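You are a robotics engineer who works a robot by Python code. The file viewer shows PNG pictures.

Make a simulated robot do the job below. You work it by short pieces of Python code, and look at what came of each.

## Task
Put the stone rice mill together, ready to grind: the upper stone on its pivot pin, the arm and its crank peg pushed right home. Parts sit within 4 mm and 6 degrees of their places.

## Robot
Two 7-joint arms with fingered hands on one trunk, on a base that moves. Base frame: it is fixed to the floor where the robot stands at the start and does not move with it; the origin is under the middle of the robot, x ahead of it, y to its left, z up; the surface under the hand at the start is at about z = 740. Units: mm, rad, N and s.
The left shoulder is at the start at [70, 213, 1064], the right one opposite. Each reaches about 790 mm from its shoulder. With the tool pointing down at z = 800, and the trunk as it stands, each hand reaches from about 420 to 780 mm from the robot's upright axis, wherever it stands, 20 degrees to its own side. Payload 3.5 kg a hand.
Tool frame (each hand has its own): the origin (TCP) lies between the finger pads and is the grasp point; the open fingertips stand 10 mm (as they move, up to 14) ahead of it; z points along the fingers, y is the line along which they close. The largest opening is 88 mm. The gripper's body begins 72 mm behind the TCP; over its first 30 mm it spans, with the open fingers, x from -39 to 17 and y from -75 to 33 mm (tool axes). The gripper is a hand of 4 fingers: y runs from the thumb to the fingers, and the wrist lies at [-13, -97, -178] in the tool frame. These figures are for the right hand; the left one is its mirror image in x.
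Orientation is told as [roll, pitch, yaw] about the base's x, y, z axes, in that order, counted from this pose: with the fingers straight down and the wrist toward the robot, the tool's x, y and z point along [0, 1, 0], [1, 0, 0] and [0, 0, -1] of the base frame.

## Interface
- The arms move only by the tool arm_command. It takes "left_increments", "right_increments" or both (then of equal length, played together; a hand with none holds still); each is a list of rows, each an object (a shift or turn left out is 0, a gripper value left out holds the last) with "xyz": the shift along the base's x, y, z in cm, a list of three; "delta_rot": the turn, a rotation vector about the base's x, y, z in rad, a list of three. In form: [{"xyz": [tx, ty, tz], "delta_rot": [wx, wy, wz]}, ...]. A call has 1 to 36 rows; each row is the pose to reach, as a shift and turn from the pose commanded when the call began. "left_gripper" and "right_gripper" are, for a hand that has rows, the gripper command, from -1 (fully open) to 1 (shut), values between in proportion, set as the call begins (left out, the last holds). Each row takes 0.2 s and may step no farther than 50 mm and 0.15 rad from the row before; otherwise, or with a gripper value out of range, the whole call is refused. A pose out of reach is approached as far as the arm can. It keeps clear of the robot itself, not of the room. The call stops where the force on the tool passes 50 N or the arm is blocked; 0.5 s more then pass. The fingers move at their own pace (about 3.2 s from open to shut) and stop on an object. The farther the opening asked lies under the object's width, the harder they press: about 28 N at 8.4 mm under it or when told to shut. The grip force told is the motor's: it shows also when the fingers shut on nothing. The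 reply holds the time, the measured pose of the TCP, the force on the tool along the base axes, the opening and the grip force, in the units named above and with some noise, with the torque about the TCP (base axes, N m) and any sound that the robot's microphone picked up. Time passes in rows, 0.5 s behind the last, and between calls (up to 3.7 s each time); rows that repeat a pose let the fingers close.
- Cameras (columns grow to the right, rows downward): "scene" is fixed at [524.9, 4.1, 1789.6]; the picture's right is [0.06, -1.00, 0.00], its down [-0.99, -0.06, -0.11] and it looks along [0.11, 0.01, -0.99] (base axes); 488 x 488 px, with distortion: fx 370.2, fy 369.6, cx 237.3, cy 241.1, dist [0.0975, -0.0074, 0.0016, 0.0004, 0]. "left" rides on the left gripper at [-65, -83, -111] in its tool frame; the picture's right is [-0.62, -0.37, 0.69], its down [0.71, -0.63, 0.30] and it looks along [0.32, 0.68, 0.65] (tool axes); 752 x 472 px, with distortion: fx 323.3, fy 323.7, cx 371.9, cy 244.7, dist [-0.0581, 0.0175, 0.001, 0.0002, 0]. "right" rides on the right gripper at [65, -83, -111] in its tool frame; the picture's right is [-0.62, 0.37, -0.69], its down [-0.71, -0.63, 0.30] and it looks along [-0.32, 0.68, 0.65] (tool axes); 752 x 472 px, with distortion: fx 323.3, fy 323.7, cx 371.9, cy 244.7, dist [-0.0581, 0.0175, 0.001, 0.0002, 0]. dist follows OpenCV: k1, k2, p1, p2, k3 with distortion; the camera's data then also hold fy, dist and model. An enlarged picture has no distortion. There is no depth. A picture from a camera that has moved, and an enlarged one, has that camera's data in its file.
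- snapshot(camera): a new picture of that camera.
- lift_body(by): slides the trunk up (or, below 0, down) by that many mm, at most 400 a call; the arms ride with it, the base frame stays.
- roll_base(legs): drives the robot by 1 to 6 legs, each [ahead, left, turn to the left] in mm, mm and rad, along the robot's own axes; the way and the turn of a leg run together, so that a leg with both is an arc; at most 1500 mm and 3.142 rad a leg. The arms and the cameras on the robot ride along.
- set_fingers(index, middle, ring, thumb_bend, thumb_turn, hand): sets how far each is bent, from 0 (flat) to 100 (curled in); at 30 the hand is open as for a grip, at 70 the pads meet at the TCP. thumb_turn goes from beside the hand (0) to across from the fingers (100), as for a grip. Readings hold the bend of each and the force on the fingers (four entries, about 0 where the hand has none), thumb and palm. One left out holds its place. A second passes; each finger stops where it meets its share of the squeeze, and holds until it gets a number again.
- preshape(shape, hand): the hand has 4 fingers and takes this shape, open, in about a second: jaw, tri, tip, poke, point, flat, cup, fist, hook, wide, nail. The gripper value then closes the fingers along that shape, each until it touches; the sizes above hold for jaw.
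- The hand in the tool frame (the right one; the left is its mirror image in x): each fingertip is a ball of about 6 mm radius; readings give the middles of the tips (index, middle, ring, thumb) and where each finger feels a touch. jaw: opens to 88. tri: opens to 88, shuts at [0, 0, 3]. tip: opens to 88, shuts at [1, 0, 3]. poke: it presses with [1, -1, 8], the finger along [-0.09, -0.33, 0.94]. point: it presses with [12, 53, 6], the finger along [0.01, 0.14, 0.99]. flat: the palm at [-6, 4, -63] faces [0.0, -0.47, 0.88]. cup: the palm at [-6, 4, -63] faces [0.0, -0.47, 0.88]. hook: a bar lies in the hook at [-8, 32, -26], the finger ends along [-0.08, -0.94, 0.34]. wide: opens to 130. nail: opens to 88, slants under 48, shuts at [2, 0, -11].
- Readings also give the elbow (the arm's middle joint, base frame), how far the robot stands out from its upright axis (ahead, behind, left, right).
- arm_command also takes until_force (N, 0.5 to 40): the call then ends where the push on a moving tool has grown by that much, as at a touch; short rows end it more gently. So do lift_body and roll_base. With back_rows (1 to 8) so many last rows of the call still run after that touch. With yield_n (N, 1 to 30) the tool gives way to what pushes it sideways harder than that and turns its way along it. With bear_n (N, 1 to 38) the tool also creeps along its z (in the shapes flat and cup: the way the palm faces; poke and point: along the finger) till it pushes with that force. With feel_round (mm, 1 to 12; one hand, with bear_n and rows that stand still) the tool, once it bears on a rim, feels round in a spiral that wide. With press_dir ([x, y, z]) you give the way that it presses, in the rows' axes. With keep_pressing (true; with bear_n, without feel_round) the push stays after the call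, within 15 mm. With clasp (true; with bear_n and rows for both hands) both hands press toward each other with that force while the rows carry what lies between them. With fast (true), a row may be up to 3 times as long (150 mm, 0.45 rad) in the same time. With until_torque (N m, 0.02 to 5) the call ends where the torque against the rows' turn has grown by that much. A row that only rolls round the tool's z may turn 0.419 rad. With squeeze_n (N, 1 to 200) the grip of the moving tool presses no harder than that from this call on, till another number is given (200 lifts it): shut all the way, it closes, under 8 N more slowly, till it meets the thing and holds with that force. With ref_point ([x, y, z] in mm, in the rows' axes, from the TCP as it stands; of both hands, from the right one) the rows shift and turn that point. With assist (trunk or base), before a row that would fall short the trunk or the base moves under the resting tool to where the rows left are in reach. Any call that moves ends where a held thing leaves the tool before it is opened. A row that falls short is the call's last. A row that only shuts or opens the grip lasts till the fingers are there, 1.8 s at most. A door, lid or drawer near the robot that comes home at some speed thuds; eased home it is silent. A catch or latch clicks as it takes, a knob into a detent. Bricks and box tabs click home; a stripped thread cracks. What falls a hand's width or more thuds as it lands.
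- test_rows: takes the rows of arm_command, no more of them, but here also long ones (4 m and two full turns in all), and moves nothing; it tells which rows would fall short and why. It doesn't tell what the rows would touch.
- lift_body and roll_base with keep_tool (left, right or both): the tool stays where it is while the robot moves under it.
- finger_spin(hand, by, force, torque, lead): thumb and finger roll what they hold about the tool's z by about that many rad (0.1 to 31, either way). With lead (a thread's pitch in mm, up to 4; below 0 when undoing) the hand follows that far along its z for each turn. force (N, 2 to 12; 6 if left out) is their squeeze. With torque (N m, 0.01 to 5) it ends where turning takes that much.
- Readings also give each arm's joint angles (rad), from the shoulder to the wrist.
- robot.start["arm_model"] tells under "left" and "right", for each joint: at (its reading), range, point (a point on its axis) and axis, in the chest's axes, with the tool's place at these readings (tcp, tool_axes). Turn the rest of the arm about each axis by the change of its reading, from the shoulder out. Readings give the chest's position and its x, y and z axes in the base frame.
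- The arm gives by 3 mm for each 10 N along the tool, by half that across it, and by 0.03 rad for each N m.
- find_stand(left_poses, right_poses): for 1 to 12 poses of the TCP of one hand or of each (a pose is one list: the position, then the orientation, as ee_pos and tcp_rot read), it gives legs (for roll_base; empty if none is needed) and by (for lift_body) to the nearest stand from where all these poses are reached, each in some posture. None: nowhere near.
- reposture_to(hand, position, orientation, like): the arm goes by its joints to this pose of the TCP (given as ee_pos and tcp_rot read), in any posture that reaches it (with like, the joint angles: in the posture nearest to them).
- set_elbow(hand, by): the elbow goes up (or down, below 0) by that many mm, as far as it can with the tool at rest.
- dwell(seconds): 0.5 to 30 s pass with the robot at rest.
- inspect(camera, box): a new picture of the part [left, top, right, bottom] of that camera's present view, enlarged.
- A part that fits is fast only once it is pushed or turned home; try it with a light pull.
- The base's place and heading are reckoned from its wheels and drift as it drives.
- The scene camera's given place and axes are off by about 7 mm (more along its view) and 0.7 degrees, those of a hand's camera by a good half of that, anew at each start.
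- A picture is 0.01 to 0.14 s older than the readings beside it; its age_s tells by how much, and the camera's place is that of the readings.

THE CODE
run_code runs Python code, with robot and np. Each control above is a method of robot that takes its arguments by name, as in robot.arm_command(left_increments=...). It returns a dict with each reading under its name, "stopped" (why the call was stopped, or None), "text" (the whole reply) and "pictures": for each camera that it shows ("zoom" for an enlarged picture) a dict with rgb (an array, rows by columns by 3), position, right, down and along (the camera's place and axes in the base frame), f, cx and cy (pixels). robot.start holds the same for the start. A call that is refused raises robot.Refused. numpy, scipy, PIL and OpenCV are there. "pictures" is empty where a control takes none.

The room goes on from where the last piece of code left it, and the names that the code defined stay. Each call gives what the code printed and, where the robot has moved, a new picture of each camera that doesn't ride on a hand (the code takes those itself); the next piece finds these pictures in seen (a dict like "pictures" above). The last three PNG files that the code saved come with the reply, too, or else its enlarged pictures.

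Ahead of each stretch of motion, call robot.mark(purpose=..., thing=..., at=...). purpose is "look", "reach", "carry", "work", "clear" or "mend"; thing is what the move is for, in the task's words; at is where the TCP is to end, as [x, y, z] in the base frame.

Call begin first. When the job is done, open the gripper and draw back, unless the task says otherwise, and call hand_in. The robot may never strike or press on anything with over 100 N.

Request:
begin()

```text
The code runs in /workdir/runs/start0.
time_s: 0.0
left_ee_pos: [497.7, 242.6, 961.5]
left_tcp_rot: [0.001, 0.0, 0.0]
left_wrist_force: [0.1, 0.1, 0.5]
left_torque: [-0.02, 0.03, 0.0]
left_gripper_width: 87.6
left_grasp_force: 0.1
left_shape: jaw
left_bend: [30.0, 30.0, 30.0, 30.0, 97.0]
left_finger forces: [0.0, 0.0, 0.1, 0.1, 0.0, 0.0]
left_fingertips: [[-5.3, 49.0, 1.8], [9.6, 49.9, 2.9], [23.5, 49.5, -0.1], [0.5, -49.8, 1.8]]
left_joint angles: [2.864, 0.11, -0.082, 2.115, 0.0, -0.096, -0.136]
left_elbow: [178.1, 245.4, 1338.1]
right_ee_pos: [528.5, -189.7, 1039.7]
right_tcp_rot: [0.0, 0.001, 0.0]
right_wrist_force: [0.1, -0.6, -1.2]
right_torque: [0.0, -0.03, -0.02]
right_gripper_width: 87.5
right_grasp_force: 0.1
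right_shape: jaw
right_bend: [30.0, 30.0, 30.0, 30.0, 97.0]
right_finger forces: [0.0, 0.1, 0.1, 0.2, 0.1, 0.0]
right_fingertips: [[5.0, 48.6, 1.9], [-9.4, 50.3, 3.0], [-22.7, 49.3, 0.1], [0.0, -49.2, 1.6]]
right_joint angles: [2.911, 0.096, 0.143, 1.895, 0.185, -0.372, -0.049]
right_elbow: [164.0, -237.6, 1342.4]
trunk travel left (down, up): [-627.0, 213.0]
robot x, y, heading: [0.3, 1.9, 0.005]
stands out: [592.0, 265.0, 299.0, 289.0]
chest position: [2.0, 0.5, 1064.4]
chest axes: [[1.0, 0.0, -0.0026], [0.0, 1.0, -0.0002], [0.0026, 0.0002, 1.0]]
at 0 s; pictures: scene
```

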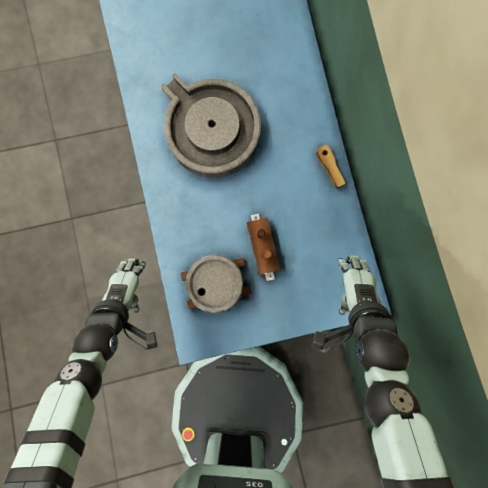

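```python
from PIL import Image
print(robot.start.keys())
print(robot.start['arm_model'])
p=robot.start['pictures']['scene']
print({k:v for k,v in p.items() if k!='rgb'})
def save(r,name,key='zoom'):
    Image.fromarray(r['pictures'][key]['rgb']).save(name)
r1=robot.inspect(camera='scene',box=[150,60,280,190]); save(r1,'a.png')
r2=robot.inspect(camera='scene',box=[170,200,300,330]); save(r2,'b.png')
r3=robot.inspect(camera='scene',box=[290,125,370,205]); save(r3,'c.png')
print({k:v for k,v in r1['pictures']['zoom'].items() if k!='rgb'}, r1['pictures']['zoom']['rgb'].shape)
print(r1['text'])
```

```text
dict_keys(['stopped', 'text', 'time_s', 'left_ee_pos', 'left_tcp_rot', 'left_wrist_force', 'left_torque', 'left_gripper_width', 'left_grasp_force', 'left_shape', 'left_bend', 'left_finger forces', 'left_fingertips', 'left_joint angles', 'left_elbow', 'right_ee_pos', 'right_tcp_rot', 'right_wrist_force', 'right_torque', 'right_gripper_width', 'right_grasp_force', 'right_shape', 'right_bend', 'right_finger forces', 'right_fingertips', 'right_joint angles', 'right_elbow', 'trunk travel left (down, up)', 'robot x, y, heading', 'stands out', 'chest position', 'chest axes', 'pictures', 'arm_model'])
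{'left': {'at': [2.86356, 0.10943, -0.08151, 2.11534, 0.00035, -0.09634, -0.13631], 'range': [[-1.15192, 2.96706], [-0.40143, 2.56563], [-2.56563, 2.56563], [0.03491, 2.51327], [-1.46608, 1.46608], [-2.00713, 2.00713], [-3.00197, 3.00197]], 'point': [[67.2, 145.2, 0.4], [67.2, 212.7, 0.4], [91.1, 222.4, 85.1], [174.7, 247.2, 274.6], [346.0, 254.0, 131.2], [395.0, 254.9, 78.1], [428.3, 255.0, 34.3]], 'axis': [[0.0, -1.0, -0.0002], [-0.9623, 0.0, 0.272], [-0.2703, -0.109, -0.9566], [-0.108, 0.9907, -0.0824], [0.7269, 0.1352, 0.6733], [0.1082, -0.9907, 0.0821], [-0.6052, -0.0001, 0.7961]], 'slides': [False, False, False, False, False, False, False], 'tcp': [492.6, 242.4, -99.3], 'tool_axes': [[0.0, 1.0, 0.0002], [1.0, 0.0, 0.0042], [0.0042, 0.0002, -1.0]]}, 'right': {'at': [2.91191, 0.09564, 0.14382, 1.89473, 0.18431, -0.37245, -0.04852], 'range': [[-1.15192, 2.96706], [-0.40143, 2.56563], [-2.56563, 2.56563], [0.03491, 2.51327], [-1.46608, 1.46608], [-2.00713, 2.00713], [-3.00197, 3.00197]], 'point': [[67.2, -145.6, 0.3], [67.2, -213.1, 0.3], [87.1, -221.5, 86.2], [161.3, -237.1, 280.4], [363.8, -201.7, 192.7], [425.4, -203.0, 155.0], [458.7, -203.0, 111.2]], 'axis': [[0.0, -1.0, -0.0002], [0.9743, 0.0, -0.2251], [0.224, -0.0956, 0.9699], [-0.1184, 0.9851, 0.1245], [-0.5204, 0.0452, -0.8527], [-0.0386, -0.9988, -0.0294], [0.6052, 0.0, -0.7961]], 'slides': [False, False, False, False, False, False, False], 'tcp': [523.1, -190.4, -22.4], 'tool_axes': [[0.0, 1.0, 0.0001], [1.0, 0.0, 0.0042], [0.0042, 0.0001, -1.0]]}}
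{'position': array([ 524.9,    4.1, 1789.6]), 'right': array([ 0.0609, -0.9981,  0.    ]), 'down': array([-0.9925, -0.0606, -0.1058]), 'along': array([ 0.1056,  0.0064, -0.9944]), 'f': 370.2, 'cx': 237.3, 'cy': 241.1, 'fy': 369.6, 'dist': array([ 0.0975, -0.0074,  0.0016,  0.0004,  0.    ]), 'model': 'radial', 'age_s': 0.102}
{'position': array([ 524.9,    4.1, 1789.6]), 'right': array([ 0.0609, -0.9981,  0.    ]), 'down': array([-0.9925, -0.0606, -0.1058]), 'along': array([ 0.1056,  0.0064, -0.9944]), 'f': 1396.8, 'cx': 327.2, 'cy': 675.3, 'age_s': 0.102} (488, 488, 3)
3.77 times; it has an f, cx and cy of its own
at 0 s; pictures: a.png, b.png, c.png
```

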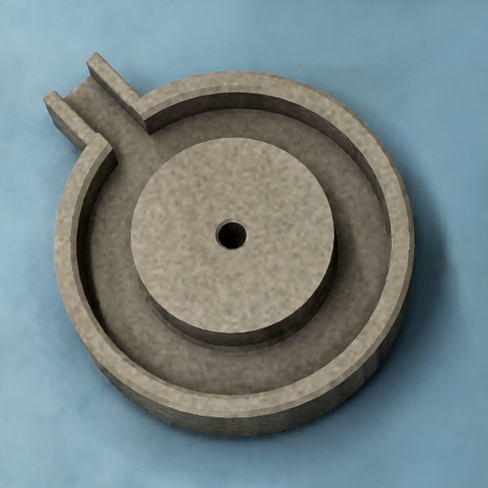

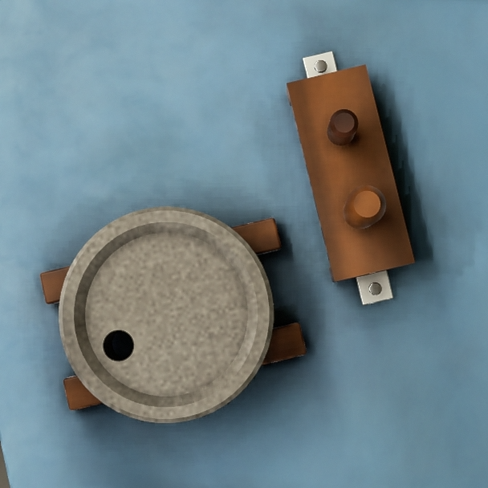

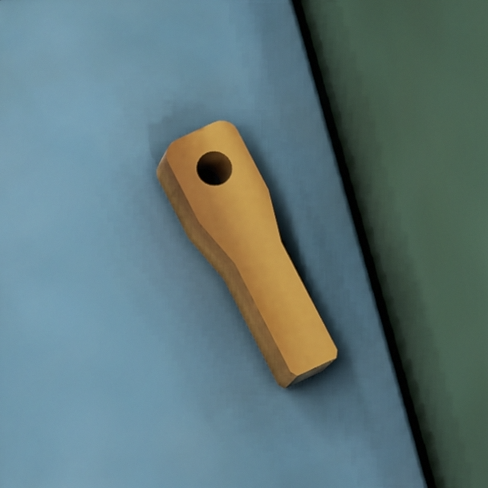

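```python
rl=robot.snapshot(camera='left'); save(rl,'a.png','left')
rr=robot.snapshot(camera='right'); save(rr,'b.png','right')
for r,k in((rl,'left'),(rr,'right')):
    print({kk:v for kk,v in r['pictures'][k].items() if kk!='rgb'})
r2=robot.inspect(camera='scene',box=[225,205,305,285]); save(r2,'c.png')
print({k:v for k,v in r2['pictures']['zoom'].items() if k!='rgb'})
```

```text
{'position': array([ 414.2,  177.3, 1072.9]), 'right': array([-0.3698, -0.6191, -0.6928]), 'down': array([-0.63  ,  0.7151, -0.3027]), 'along': array([ 0.6829,  0.3246, -0.6544]), 'f': 323.3, 'cx': 371.9, 'cy': 244.7, 'fy': 323.7, 'dist': array([-0.0581,  0.0175,  0.001 ,  0.0002,  0.    ]), 'model': 'radial', 'age_s': 0.029}
{'position': array([ 444.9, -125.3, 1149.8]), 'right': array([ 0.369 , -0.6188,  0.6936]), 'down': array([-0.6299, -0.7151, -0.3029]), 'along': array([ 0.6835, -0.3251, -0.6536]), 'f': 323.3, 'cx': 371.9, 'cy': 244.7, 'fy': 323.7, 'dist': array([-0.0581,  0.0175,  0.001 ,  0.0002,  0.    ]), 'model': 'radial', 'age_s': 0.02}
{'position': array([ 524.9,    4.1, 1789.6]), 'right': array([ 0.0609, -0.9981,  0.    ]), 'down': array([-0.9925, -0.0606, -0.1058]), 'along': array([ 0.1056,  0.0064, -0.9944]), 'f': 2258.5, 'cx': 75.7, 'cy': 220.4, 'age_s': 0.102}
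at 0 s; pictures: a.png, b.png, c.png
```

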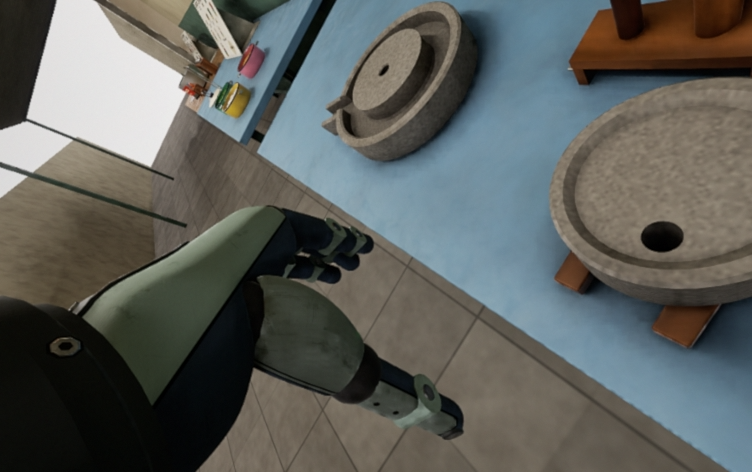

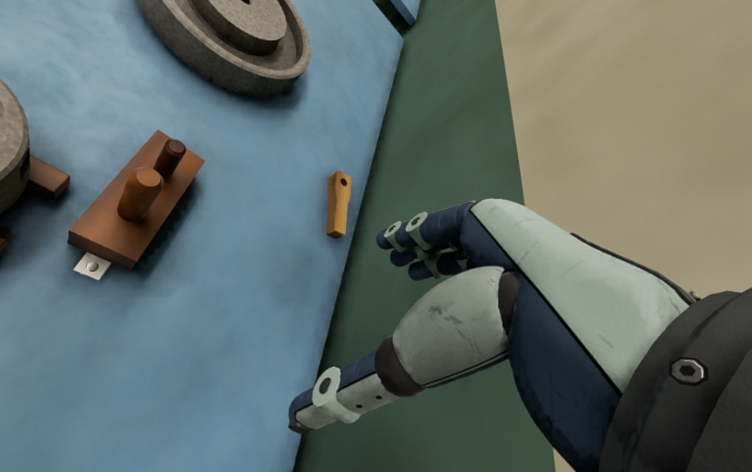

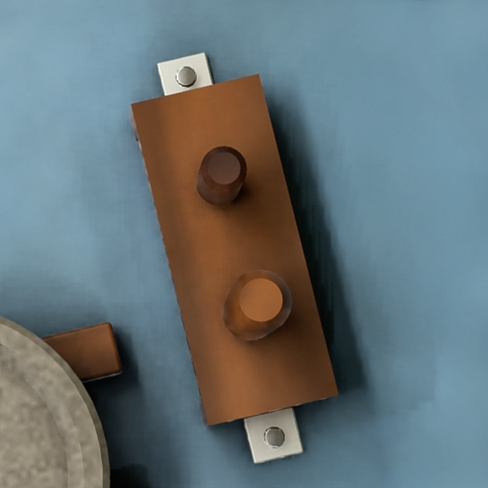

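```python
P={}
def insp(cam,box,name,fn=None):
    r=robot.inspect(camera=cam,box=box)
    P[name]=r['pictures']['zoom']
    Image.fromarray(P[name]['rgb']).save((fn or name)+'.png')
    print(name,P[name]['rgb'].shape,P[name]['f'],P[name]['cx'],P[name]['cy'])
P['S0']=robot.start['pictures']['scene']; P['L0']=rl['pictures']['left']; P['R0']=rr['pictures']['right']
P['s_base']=r1['pictures']['zoom']; P['s_rack']=r2['pictures']['zoom']; P['s_arm']=r3['pictures']['zoom']
insp('right',[0,110,260,290],'r_rack')
insp('right',[280,160,400,250],'r_arm')
insp('left',[500,0,752,170],'l_rack')
```

```text
r_rack (472, 752, 3) 806.0 1004.3 354.2
r_arm (472, 752, 3) 1680.3 543.4 443.8
l_rack (472, 752, 3) 840.5 -311.7 667.9
at 0 s; pictures: r_rack.png, r_arm.png, l_rack.png
```

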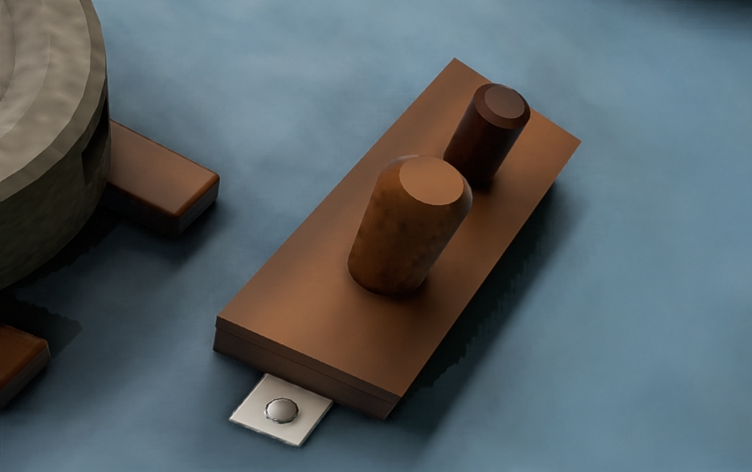

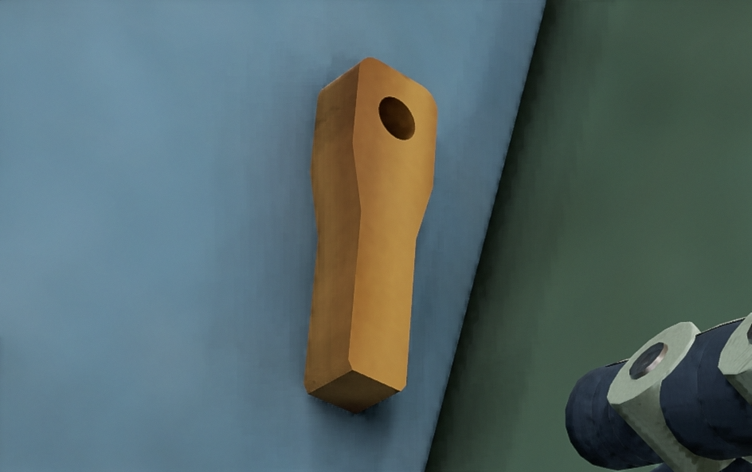

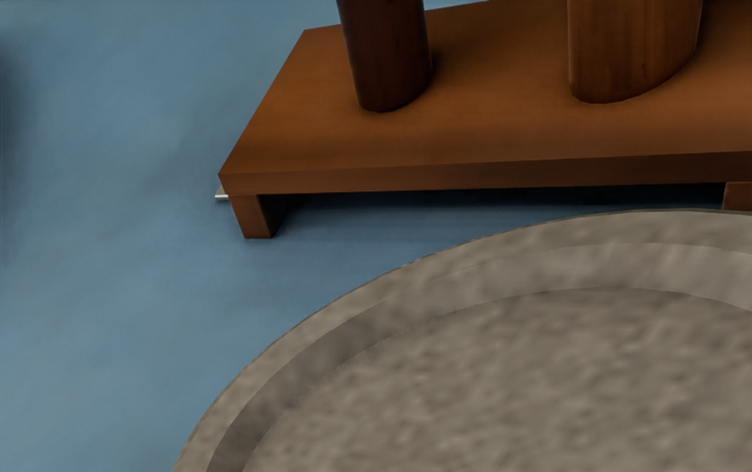

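```python
insp('left',[300,0,510,170],'l_base')
insp('right',[120,0,330,110],'r_base')
insp('scene',[175,243,257,325],'s_stone')
```

```text
l_base (472, 752, 3) 851.2 285.1 668.8
r_base (472, 752, 3) 1094.1 895.4 873.9
s_stone (488, 488, 3) 2208.0 370.6 -10.8
at 0 s; pictures: l_base.png, r_base.png, s_stone.png
```

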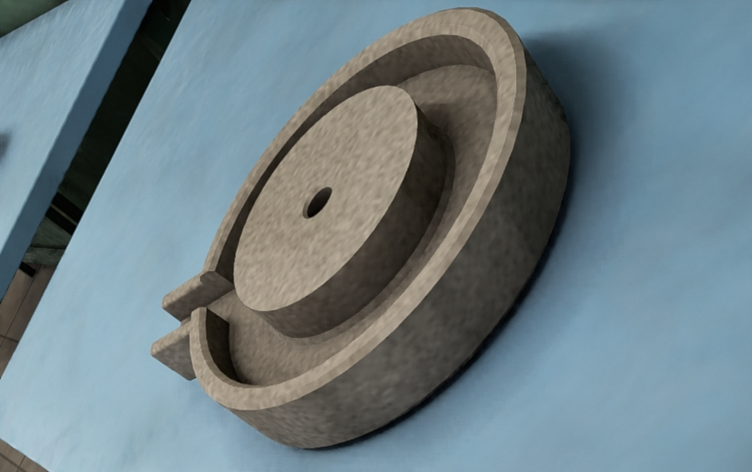

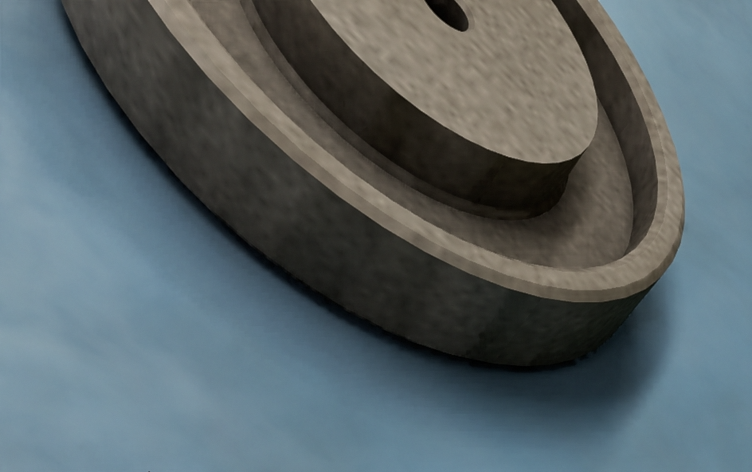

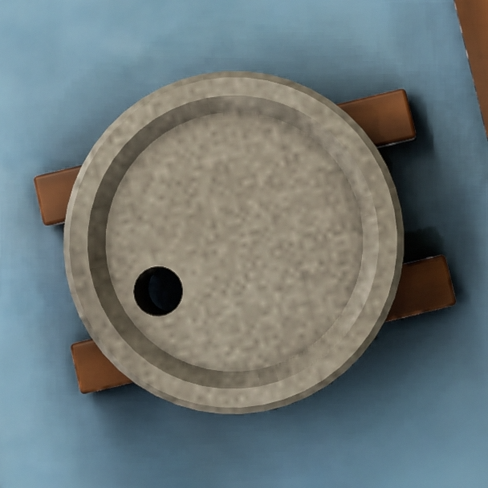

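```python
import cv2
from scipy.spatial.transform import Rotation as Rot
from scipy.optimize import least_squares
np.set_printoptions(precision=2,suppress=True,linewidth=160)
def ray(p,u,v):
    if isinstance(p,str): p=P[p]
    fy=p.get('fy',p['f'])
    if 'dist' in p:
        K=np.array([[p['f'],0,p['cx']],[0,fy,p['cy']],[0,0,1.]])
        x,y=cv2.undistortPoints(np.array([[[u,v]]],float),K,np.array(p['dist'],float))[0,0]
    else:
        x,y=(u-p['cx'])/p['f'],(v-p['cy'])/fy
    d=np.array(p['along'])+x*np.array(p['right'])+y*np.array(p['down'])
    return np.array(p['position'],float),d/np.linalg.norm(d)
def onz(p,u,v,z):
    o,d=ray(p,u,v); return o+d*(z-o[2])/d[2]
def proj(p,X):
    if isinstance(p,str): p=P[p]
    X=np.atleast_2d(X)-np.array(p['position'])
    x=X@p['right'];y=X@p['down'];z=X@p['along']
    x=x/z;y=y/z
    if 'dist' in p:
        k1,k2,p1,p2,k3=p['dist'];r2=x*x+y*y
        s=1+k1*r2+k2*r2**2+k3*r2**3
        x,y=x*s+2*p1*x*y+p2*(r2+2*x*x),y*s+p1*(r2+2*y*y)+2*p2*x*y
    return np.c_[p['f']*x+p['cx'],p.get('fy',p['f'])*y+p['cy']]
def tri(*obs):
    A=np.zeros((3,3));b=np.zeros(3);rs=[]
    for o in obs:
        c,d=ray(*o);M=np.eye(3)-np.outer(d,d);A+=M;b+=M@c;rs.append((c,M))
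    X=np.linalg.solve(A,b)
    return X,[round(float(np.linalg.norm(M@(X-c))),1) for c,M in rs]
print('base hole',tri(('s_base',231.5,234.5),('l_base',317.5,202)))
print('pin top',tri(('s_rack',223.5,166),('r_rack',504,102)))
print('peg top',tri(('s_rack',261,299.5),('r_rack',431.5,181)))
print('rack corner far right',tri(('s_rack',259,74),('r_rack',581,141)))
print('rack corner far left',tri(('s_rack',131,104),('r_rack',455,58),('l_rack',219,174)))
print('rack corner far left LR',tri(('r_rack',455,58),('l_rack',219,174)))
print('rack corner far right LR',tri(('r_rack',581,141),('l_rack',304,30)))
print('rack near left',tri(('s_rack',208,425),('r_rack',217,316)))
print('rack near right',tri(('s_rack',338,395),('r_rack',401,398)))
print('screw',tri(('s_rack',274,436),('r_rack',281,410)))
print('arm hole',tri(('s_arm',214,168),('r_arm',397,118)))
print('feed hole',tri(('s_stone',158,291),('L0',662,236)))
```

```text
base hole (array([958.12, 114.95, 793.34]), [13.7, 13.7])
pin top (array([647.7 , -44.65, 848.39]), [6.9, 6.9])
peg top (array([590.61, -61.93, 874.7 ]), [6.3, 6.3])
rack corner far right (array([697.29, -60.3 , 795.28]), [7.6, 7.6])
rack corner far left (array([692.16,   3.32, 764.87]), [15.0, 7.6, 9.0])
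rack corner far left LR (array([696.27,  11.31, 761.47]), [2.1, 2.1])
rack corner far right LR (array([714.45, -47.64, 761.28]), [2.0, 2.0])
rack near left (array([539.52, -48.44, 812.39]), [5.4, 5.4])
rack near right (array([ 556.2 , -102.17,  808.11]), [6.7, 6.7])
screw (array([536.65, -78.61, 783.64]), [6.3, 6.3])
arm hole (array([ 898.59, -211.54,  767.53]), [8.8, 8.8])
feed hole (array([494.07, 105.93, 762.56]), [8.2, 8.2])
at 0 s; pictures: none, as the robot has not moved
```

```python
from PIL import ImageDraw
R0=np.array([[0,1,0],[1,0,0],[0,0,-1.]]).T
def Rtool(rpy): return Rot.from_euler('xyz',rpy).as_matrix()@R0
def rpy_of(R): return Rot.from_matrix(R@R0.T).as_euler('xyz')
def tips(st,h):
    return np.array(st[h+'_ee_pos'])+np.array(st[h+'_fingertips'])@Rtool(st[h+'_tcp_rot']).T
def draw(name,pts=None,fn='a.png',lines=None,r=3,col='red',p=None):
    im=Image.fromarray(P[name]['rgb']).copy();d=ImageDraw.Draw(im)
    pp=p or P[name]
    if pts is not None:
        for u,v in proj(pp,pts): d.ellipse([u-r,v-r,u+r,v+r],outline=col)
    for L in lines or []:
        q=proj(pp,L); d.line([tuple(x) for x in q],fill='lime')
    im.save(fn)
st=robot.start
insp('scene',[90,240,172,322],'s_lh'); insp('scene',[315,240,397,322],'s_rh')
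draw('s_lh',tips(st,'left'),'a.png');draw('s_rh',tips(st,'right'),'b.png')
insp('scene',[140,290,338,488],'s_body')
```

```text
s_lh (488, 488, 3) 2216.6 872.5 7.0
s_rh (488, 488, 3) 2218.8 -456.9 7.0
s_body (488, 488, 3) 920.9 239.8 -111.6
at 0 s; pictures: a.png, b.png, s_body.png
```

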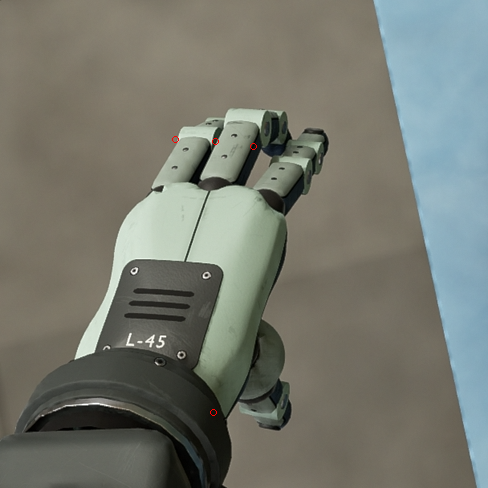

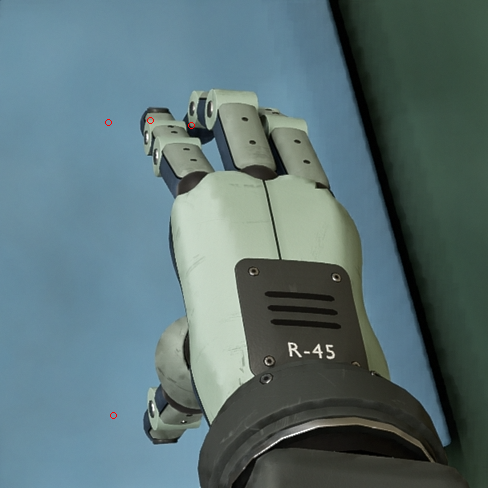

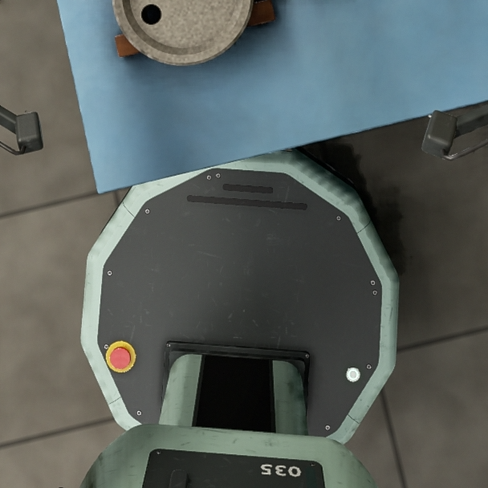

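```python
insp('left',[280,190,500,460],'l_f'); insp('right',[260,190,480,460],'r_f')
draw('l_f',tips(st,'left'),'a.png');draw('r_f',tips(st,'right'),'b.png')
insp('left',[120,0,340,200],'l_room')
for uv in [(100,0),(178,365),(393,318),(308,0)]: print(onz('S0',*uv,740))
```

```text
l_f (472, 752, 3) 551.8 344.0 94.1
r_f (472, 752, 3) 552.4 379.4 94.1
l_room (472, 752, 3) 717.9 705.2 570.9
[1320.54  454.45  740.  ]
[288.37 151.05 740.  ]
[ 451.33 -426.63  740.  ]
[1362.89 -152.98  740.  ]
at 0 s; pictures: a.png, b.png, l_room.png
```

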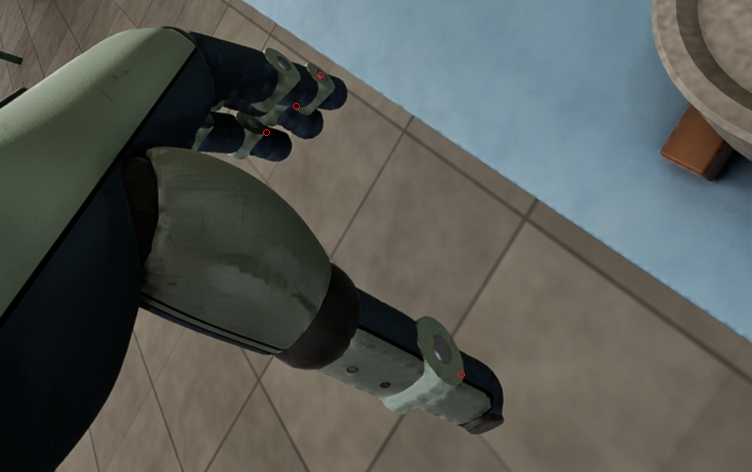

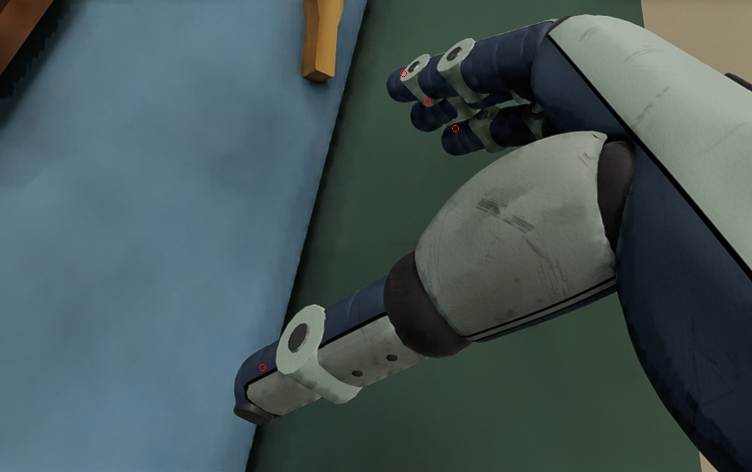

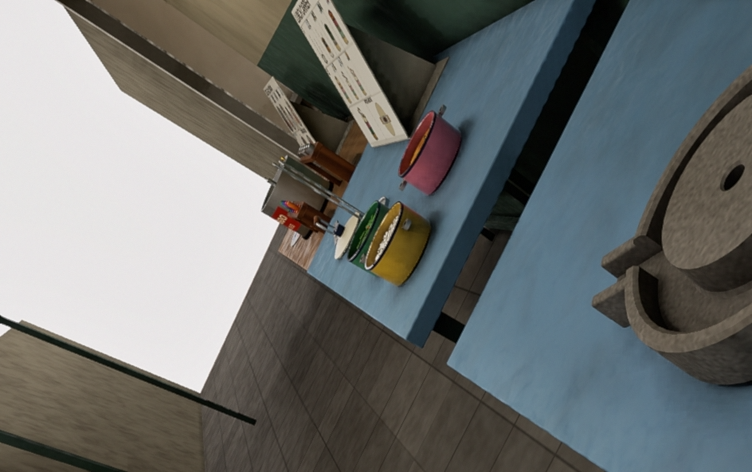

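```python
insp('left',[530,65,752,360],'l_stone'); insp('right',[0,70,110,270],'r_stone'); insp('right',[0,130,80,210],'r_sock')
```

```text
l_stone (472, 752, 3) 492.8 124.2 288.2
r_stone (472, 752, 3) 725.4 923.9 413.2
r_sock (472, 752, 3) 1801.5 2294.7 674.2
at 0 s; pictures: l_stone.png, r_stone.png, r_sock.png
```

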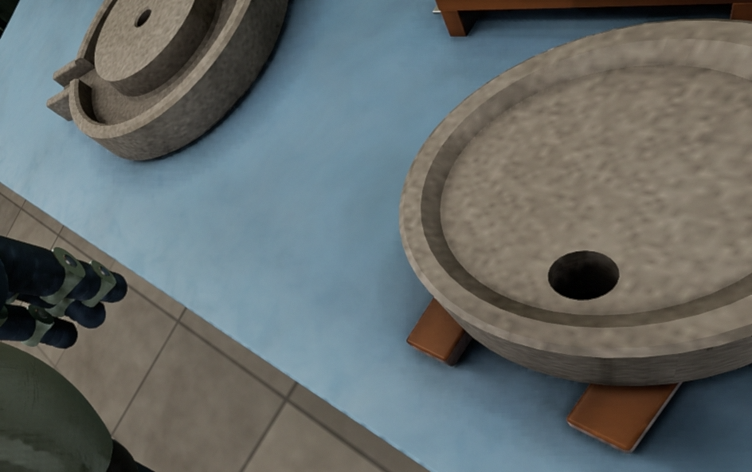

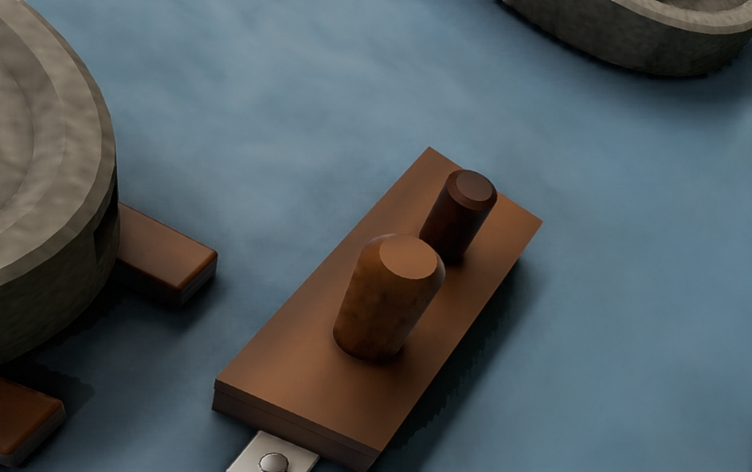

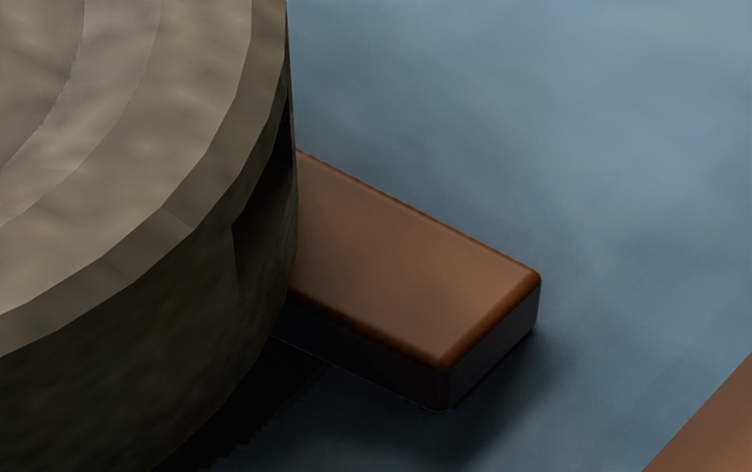

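```python
CAL={'s':np.zeros(6),'l':np.zeros(6),'r':np.zeros(6)}
def corr(name,cal=None):
    p=dict(P[name]); c=(cal or CAL)[name[0].lower()]
    M=np.c_[p['right'],p['down'],p['along']]
    p['position']=np.array(p['position'])+M@c[:3]
    M2=M@Rot.from_rotvec(np.radians(c[3:])).as_matrix()
    p['right'],p['down'],p['along']=M2.T
    return p
PTS={
'basehole':[('s_base',231.5,234.5),('l_base',317.5,202)],
'pintop':[('s_rack',223.5,166),('r_rack',504,102)],
'pegtop':[('s_rack',261,299.5),('r_rack',431.5,181)],
'rFR':[('s_rack',259,74),('r_rack',581,141),('l_rack',304,30)],
'rFL':[('s_rack',131,104),('r_rack',455,58),('l_rack',219,174)],
'rNL':[('s_rack',208,425),('r_rack',217,316)],
'rNR':[('s_rack',338,395),('r_rack',401,398)],
'screw':[('s_rack',274,436),('r_rack',281,410)],
'tabNL':[('s_rack',254,463),('r_rack',229,418)],
'tabNR':[('s_rack',303,452),('r_rack',299,446)],
'tabFL':[('s_rack',157,63),('l_rack',215,196)],
'armhole':[('s_arm',214,168),('r_arm',397,118)],
'armE1':[('s_arm',295,375),('r_arm',353,370)],
'armE2':[('s_arm',336,358),('r_arm',401,391)],
'feed':[('s_stone',158,291),('l_stone',583.5,275)],
'bat1':[('s_stone',34,178),('l_stone',407,341)],
'bat2':[('s_stone',71,344),('l_stone',568,420)],
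'bat3':[('s_stone',81,393),('l_stone',629,450)],
'bat4':[('s_stone',405,89),('r_sock',540,274)],
'bat5':[('s_stone',415,138),('r_sock',445,368)],
'sp1':[('s_base',95,53),('l_base',163,297)],
'sp2':[('s_base',44,99),('l_base',152,352)],
}
tl,tr=tips(st,'left'),tips(st,'right')
KNOWN=[('s_lh',313,145,tl[0]),('s_lh',274,414,tl[3]),('s_rh',157,124,tr[0]),('s_rh',161,426,tr[3]),
('l_f',331,92,tl[0]),('l_f',307,123,tl[1]),('l_f',276,146,tl[2]),('l_f',480,398,tl[3]),
('r_f',403,85,tr[0]),('r_f',426,116,tr[1]),('r_f',456,141,tr[2]),('r_f',258,388,tr[3])]
names=list(PTS)
def unpack(x): return {'s':x[0:6],'l':x[6:12],'r':x[12:18]},dict(zip(names,x[20:].reshape(-1,3)))
def res(x):
    cal,X=unpack(x);r=[]
    cp={n:corr(n,cal) for n in P}
    r+=list(cal['s']/[7,7,10,.6,.6,.6])+list(cal['l']/[4,4,6,.35,.35,.35])+list(cal['r']/[4,4,6,.35,.35,.35])
    for n in names:
        for c,u,v in PTS[n]: r+=list((proj(cp[c],X[n])[0]-[u,v])/1.5)
    for c,u,v,Y in KNOWN: r+=list((proj(cp[c],Y)[0]-[u,v])/4)
    for n in ('rFR','rFL','rNL','rNR'): r.append((X[n][2]-x[18])/0.3)
    for n in ('bat1','bat2','bat3','bat4','bat5'): r.append((X[n][2]-x[19])/0.7)
    for n in ('tabNL','tabNR','tabFL'): r.append((X[n][2]-742)/5)
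    return np.array(r)
x0=np.r_[np.zeros(18),770,755,np.concatenate([tri(*PTS[n])[0] for n in names])]
s=least_squares(res,x0,loss='soft_l1')
cal,X=unpack(s.x);print(s.cost,cal)
for n in names: print(n,X[n],[ (proj(corr(c,cal),X[n])[0]-[u,v]).round(1).tolist() for c,u,v in PTS[n]])
for c,u,v,Y in KNOWN: print(c,proj(corr(c,cal),Y)[0]-[u,v])
CAL={k:v.copy() for k,v in cal.items()}
```

```text
11.683511135126928 {'s': array([-2.78, -0.53, -8.81,  0.17, -1.13, -0.11]), 'l': array([-4.06, -5.47, -2.28,  0.2 ,  0.15, -0.26]), 'r': array([ 1.52, -4.29, -0.41,  0.04, -0.46, -0.05])}
basehole [954.35 125.14 807.84] [[-0.2, -0.0], [0.1, -0.1]]
pintop [656.1  -29.59 832.38] [[-0.3, 0.2], [0.2, 0.1]]
pegtop [597.85 -47.8  856.72] [[0.4, -0.3], [-0.3, -0.1]]
rFR [707.24 -45.11 777.53] [[-0.9, -0.5], [0.4, 0.1], [0.7, 0.1]]
rFL [689.69  12.06 777.52] [[-0.0, -0.3], [-0.3, 0.2], [-0.1, -0.2]]
rNL [545.92 -31.72 777.51] [[0.2, -0.0], [-0.1, -0.1]]
rNR [563.14 -89.46 777.51] [[0.6, -0.0], [-0.3, -0.4]]
screw [543.29 -63.63 741.23] [[-0.6, 0.6], [0.5, 0.0]]
tabNL [530.54 -55.47 741.14] [[0.3, -0.1], [-0.1, -0.1]]
tabNR [537.08 -77.89 741.15] [[0.3, -0.1], [-0.2, -0.1]]
tabFL [715.89   1.13 740.66] [[0.0, 0.1], [-0.1, -0.1]]
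armhole [ 906.7  -198.68  759.1 ] [[-0.7, -0.0], [0.4, 0.3]]
armE1 [ 809.46 -241.02  759.47] [[1.6, 0.2], [-0.6, -0.6]]
armE2 [ 818.52 -258.6   760.18] [[-0.3, -0.0], [0.1, 0.1]]
feed [490.63 118.   815.09] [[-0.1, -0.1], [0.1, -0.0]]
bat1 [537.36 186.74 758.44] [[-0.1, 0.1], [-0.0, -0.1]]
bat2 [461.17 163.22 758.38] [[-0.3, 0.7], [-0.2, -0.7]]
bat3 [439.41 156.78 758.44] [[-0.2, -0.2], [0.2, -0.0]]
bat4 [590.02  15.51 758.49] [[-1.1, 0.7], [0.3, 0.1]]
bat5 [568.54   8.65 758.52] [[0.6, -1.8], [-0.3, 0.2]]
sp1 [1097.59  241.09  795.41] [[-0.1, -0.0], [0.1, -0.1]]
sp2 [1059.07  276.1   794.65] [[1.1, 0.0], [-0.8, 0.7]]
s_lh [0.75 5.77]
s_lh [ 0.19 -1.13]
s_rh [-0.38  7.22]
s_rh [ 0.6  -3.43]
l_f [0.74 1.47]
l_f [-0.31  0.31]
l_f [1.08 3.16]
l_f [-4.81 -1.41]
r_f [-0.13  1.77]
r_f [ 1.74 -1.11]
r_f [-0.16  0.46]
r_f [ 1.96 -1.06]
at 0 s; pictures: none, as the robot has not moved
```

```python
def fitc(obs,z0,fixz=False):
    # obs: list of (pic,[(u,v),..]) on one level circle
    cp={n:corr(n) for n,_ in obs}
    def pts(z): return np.array([onz(cp[n],u,v,z) for n,L in obs for u,v in L])
    q=pts(z0);c=q[:,:2].mean(0)
    def f(x):
        q=pts(z0 if fixz else x[3]);return np.linalg.norm(q[:,:2]-x[:2],axis=1)-x[2]
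    s=least_squares(f,[c[0],c[1],np.linalg.norm(q[:,:2]-c,axis=1).mean(),z0])
    return s.x,np.abs(s.fun).max().round(2)
def circ(c,r,z,n=73):
    a=np.linspace(0,2*np.pi,n);return np.c_[c[0]+r*np.cos(a),c[1]+r*np.sin(a),np.full(n,z)]
print('bed',fitc([('s_base',[(131,235),(333,235),(232,138),(232,332)]),('l_base',[(390,85),(417,125),(262,311),(234,272)]),('r_base',[(540,163),(597,110),(400,93),(551,0),(310,0)])],807))
print('hole',fitc([('s_base',[(216,235),(247,235),(231.5,219),(231.5,250)])],807.8,True))
print('basin',fitc([('s_base',[(54,245),(415,245),(235,70),(235,418)]),('l_base',[(526,70),(250,410),(470,7)]),('r_base',[(600,302),(684,210),(300,163)])],795))
print('stone rim inner',fitc([('s_stone',[(88,242),(379,242),(233,96),(233,388)]),('l_stone',[(421,205),(610,327),(690,40)]),('r_sock',[(160,10),(110,128),(0,230)])],822))
print('stone outer',fitc([('s_stone',[(64,242),(404,242),(233,71),(233,414)]),('l_stone',[(400,215),(610,358)]),('r_sock',[(286,30),(194,231),(0,358)])],820))
print('stone floor',fitc([('s_stone',[(106,242),(363,242),(233,112),(233,372)]),('l_stone',[(441,205),(610,313),(660,67)])],815))
print('pin top',fitc([('s_rack',[(207,166),(240,166),(223.5,150),(223.5,182)])],832.4,True), fitc([('s_rack',[(199,170),(247,168),(223,146)])],829,True))
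print('peg top',fitc([('s_rack',[(239,299),(283,299),(261,278),(261,321)])],856.7,True), fitc([('s_rack',[(227,303),(291,301),(259,269)])],850,True))
for uv in [(295,375),(336,358),(337,349),(290,371),(283,245),(237,268),(270,194),(198,218),(166,152),(172,140),(220,120),(234,125),(214,168),(196,168),(232,168)]: print(uv,onz(corr('s_arm'),*uv,760))
print(tri((corr('s_arm'),279,384),(corr('r_arm'),305,388)))
draw('r_rack',lines=[circ([656.1,-29.6],10,z) for z in (777.5,829)]+[circ([597.85,-47.8],14,z) for z in (777.5,790,850)]+[circ([514,87],74,z) for z in (758.5,820)],fn='a.png',p=corr('r_rack'))
draw('l_stone',lines=[circ([514,87],74,z) for z in (758.5,820)],fn='b.png',p=corr('l_stone'))
draw('l_rack',lines=[circ([656.1,-29.6],10,z) for z in (777.5,)]+[circ([597.85,-47.8],14,z) for z in (777.5,)],fn='c.png',p=corr('l_rack'))
```

```text
bed (array([954.05, 124.7 ,  74.96, 807.7 ]), np.float64(1.62))
hole (array([954.32, 124.99,  11.72, 807.8 ]), np.float64(0.24))
basin (array([954.34, 124.49, 135.1 , 794.83]), np.float64(1.98))
stone rim inner (array([514.94,  85.99,  63.97, 821.45]), np.float64(0.49))
stone outer (array([514.68,  85.77,  75.17, 819.4 ]), np.float64(0.31))
stone floor (array([514.97,  85.95,  56.95, 814.07]), np.float64(0.8))
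pin top (array([656.16, -29.74,   7.03, 832.4 ]), np.float64(0.07)) (array([654.96, -29.76,  10.38, 829.  ]), np.float64(0.0))
peg top (array([597.74, -47.67,   9.08, 856.7 ]), np.float64(0.09)) (array([597.62, -47.24,  13.44, 850.  ]), np.float64(0.0))
(295, 375) [ 809.3  -240.15  760.  ]
(336, 358) [ 818.51 -258.78  760.  ]
(337, 349) [ 822.81 -259.09  760.  ]
(290, 371) [ 811.06 -237.78  760.  ]
(283, 245) [ 871.05 -232.35  760.  ]
(237, 268) [ 858.75 -211.42  760.  ]
(270, 194) [ 895.27 -225.41  760.  ]
(198, 218) [ 881.73 -192.34  760.  ]
(166, 152) [ 912.78 -176.1   760.  ]
(172, 140) [ 918.77 -178.66  760.  ]
(220, 120) [ 929.8  -200.71  760.  ]
(234, 125) [ 927.75 -207.35  760.  ]
(214, 168) [ 906.33 -198.83  760.  ]
(196, 168) [ 905.84 -190.43  760.  ]
(232, 168) [ 906.82 -207.22  760.  ]
(array([ 811.71, -239.3 ,  733.59]), [0.3, 0.3])
at 0 s; pictures: a.png, b.png, c.png
```

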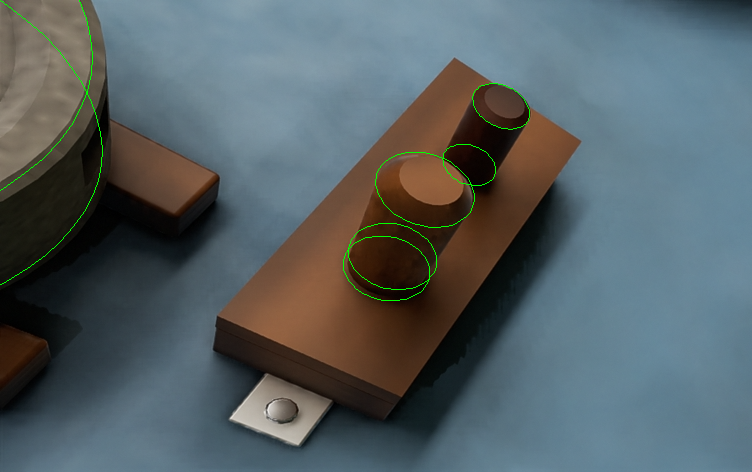

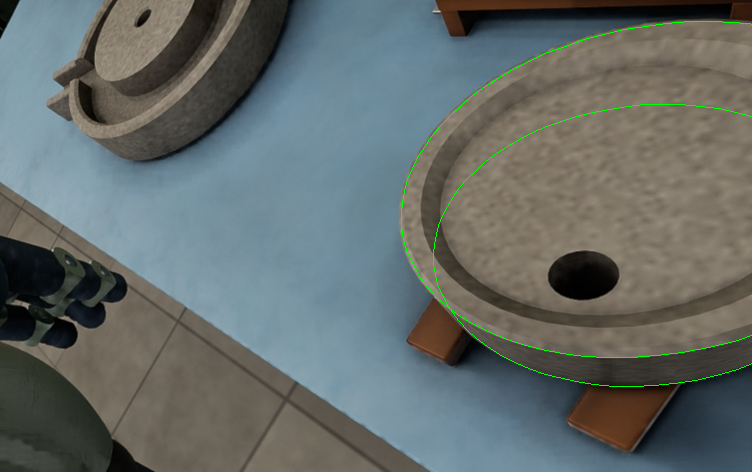

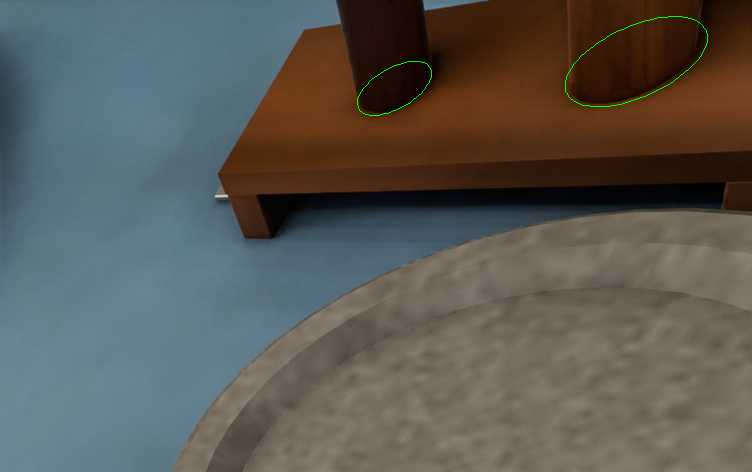

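```python
def hitcyl(p,u,v,c,r):
    o,d=ray(p,u,v);a=d[:2]@d[:2];b=2*(o[:2]-c)@d[:2];cc=(o[:2]-c)@(o[:2]-c)-r*r
    D=b*b-4*a*cc;t=(-b-np.sqrt(max(D,0)))/(2*a);X=o+t*d
    return X,np.degrees(np.arctan2(X[1]-c[1],X[0]-c[0])),D>0
SC=np.array([514.8,85.9])
for uv in [(232,226),(238,292),(288,90),(292,150)]: print(hitcyl(corr('r_sock'),*uv,SC,75))
print('anti feed',np.degrees(np.arctan2(85.9-118,514.8-490.6)))
cs=corr('S0')
T=[onz(cs,*uv,739) for uv in [(100,0),(178,365),(393,318),(308,0)]];print(T)
uax=(T[0]-T[1])[:2];uax/=np.linalg.norm(uax);wax=np.array([uax[1],-uax[0]]);print(np.degrees(np.arctan2(uax[1],uax[0])))
def uw(X): d=np.array(X)[:2]-T[1][:2];return np.array([d@uax,d@wax])
for n,Xx in [('stone',SC),('base',[954.2,124.8]),('pin',[656,-29.6]),('peg',[597.8,-47.7]),('armhole',[906.3,-198.8]),('armend',[813.9,-249.5]),('wall',T[2]),('wall',T[3]),('far',onz(corr('l_room'),448,365,739))]: print(n,uw(Xx))
print(uw(onz(corr('s_arm'),350,210,739)),uw(onz(corr('s_arm'),358,210,739)), uw([0,0]))
AM=robot.start['arm_model']
def fk(h,q,full=False):
    m=AM[h];R=np.eye(3);t=np.zeros(3);pts=[]
    for i in range(7):
        p=np.array(m['point'][i]);a=np.array(m['axis'][i]);a=a/np.linalg.norm(a)
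        pts.append(R@p+t)
        Ri=Rot.from_rotvec(a*(q[i]-m['at'][i])).as_matrix()
        t=t+R@(p-Ri@p);R=R@Ri
    out=(R@np.array(m['tcp'])+t,R@np.array(m['tool_axes']).T)
    return out+(np.array(pts),) if full else out
def ik(h,pos,R,q0=None,w=1.0,margin=0.04):
    m=AM[h];rg=np.array(m['range']);q0=np.array(m['at'] if q0 is None else q0)
    q0=np.clip(q0,rg[:,0]+margin+1e-3,rg[:,1]-margin-1e-3)
    def f(q):
        p,Q=fk(h,q);return np.r_[p-pos,300*Rot.from_matrix(Q@R.T).as_rotvec(),w*(q-q0)]
    s=least_squares(f,q0,bounds=(rg[:,0]+margin,rg[:,1]-margin),max_nfev=60)
    return s.x,np.linalg.norm(s.fun[:6])
print(fk('left',AM['left']['at'],True))
```

```text
(array([550.26,  19.81, 808.18]), np.float64(-61.787708401533614), np.True_)
(array([549.61,  19.47, 788.73]), np.float64(-62.346757462805215), np.True_)
(array([571.51,  36.81, 801.07]), np.float64(-40.88083864839337), np.True_)
(array([570.21,  35.35, 786.78]), np.float64(-42.37383802025046), np.True_)
anti feed -52.98757583342948
[array([1335.43,  489.99,  739.  ]), array([286.22, 175.23, 739.  ]), array([ 454.25, -404.24,  739.  ]), array([1371.56, -127.44,  739.  ])]
16.69926144874127
stone [193.27 151.24]
base [625.31 240.25]
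pin [295.32 302.45]
peg [234.38 303.06]
armhole [486.45 536.43]
armend [383.38 558.44]
wall [ -5.57 603.31]
wall [952.59 601.78]
far [1244.25   -3.13]
[457.68 600.39] [456.8  604.09] [-324.5    85.59]
(array([492.6, 242.4, -99.3]), array([[ 0.,  1.,  0.],
       [ 1.,  0.,  0.],
       [ 0.,  0., -1.]]), array([[ 67.2, 145.2,   0.4],
       [ 67.2, 212.7,   0.4],
       [ 91.1, 222.4,  85.1],
       [174.7, 247.2, 274.6],
       [346. , 254. , 131.2],
       [395. , 254.9,  78.1],
       [428.3, 255. ,  34.3]]))
at 0 s; pictures: none, as the robot has not moved
```

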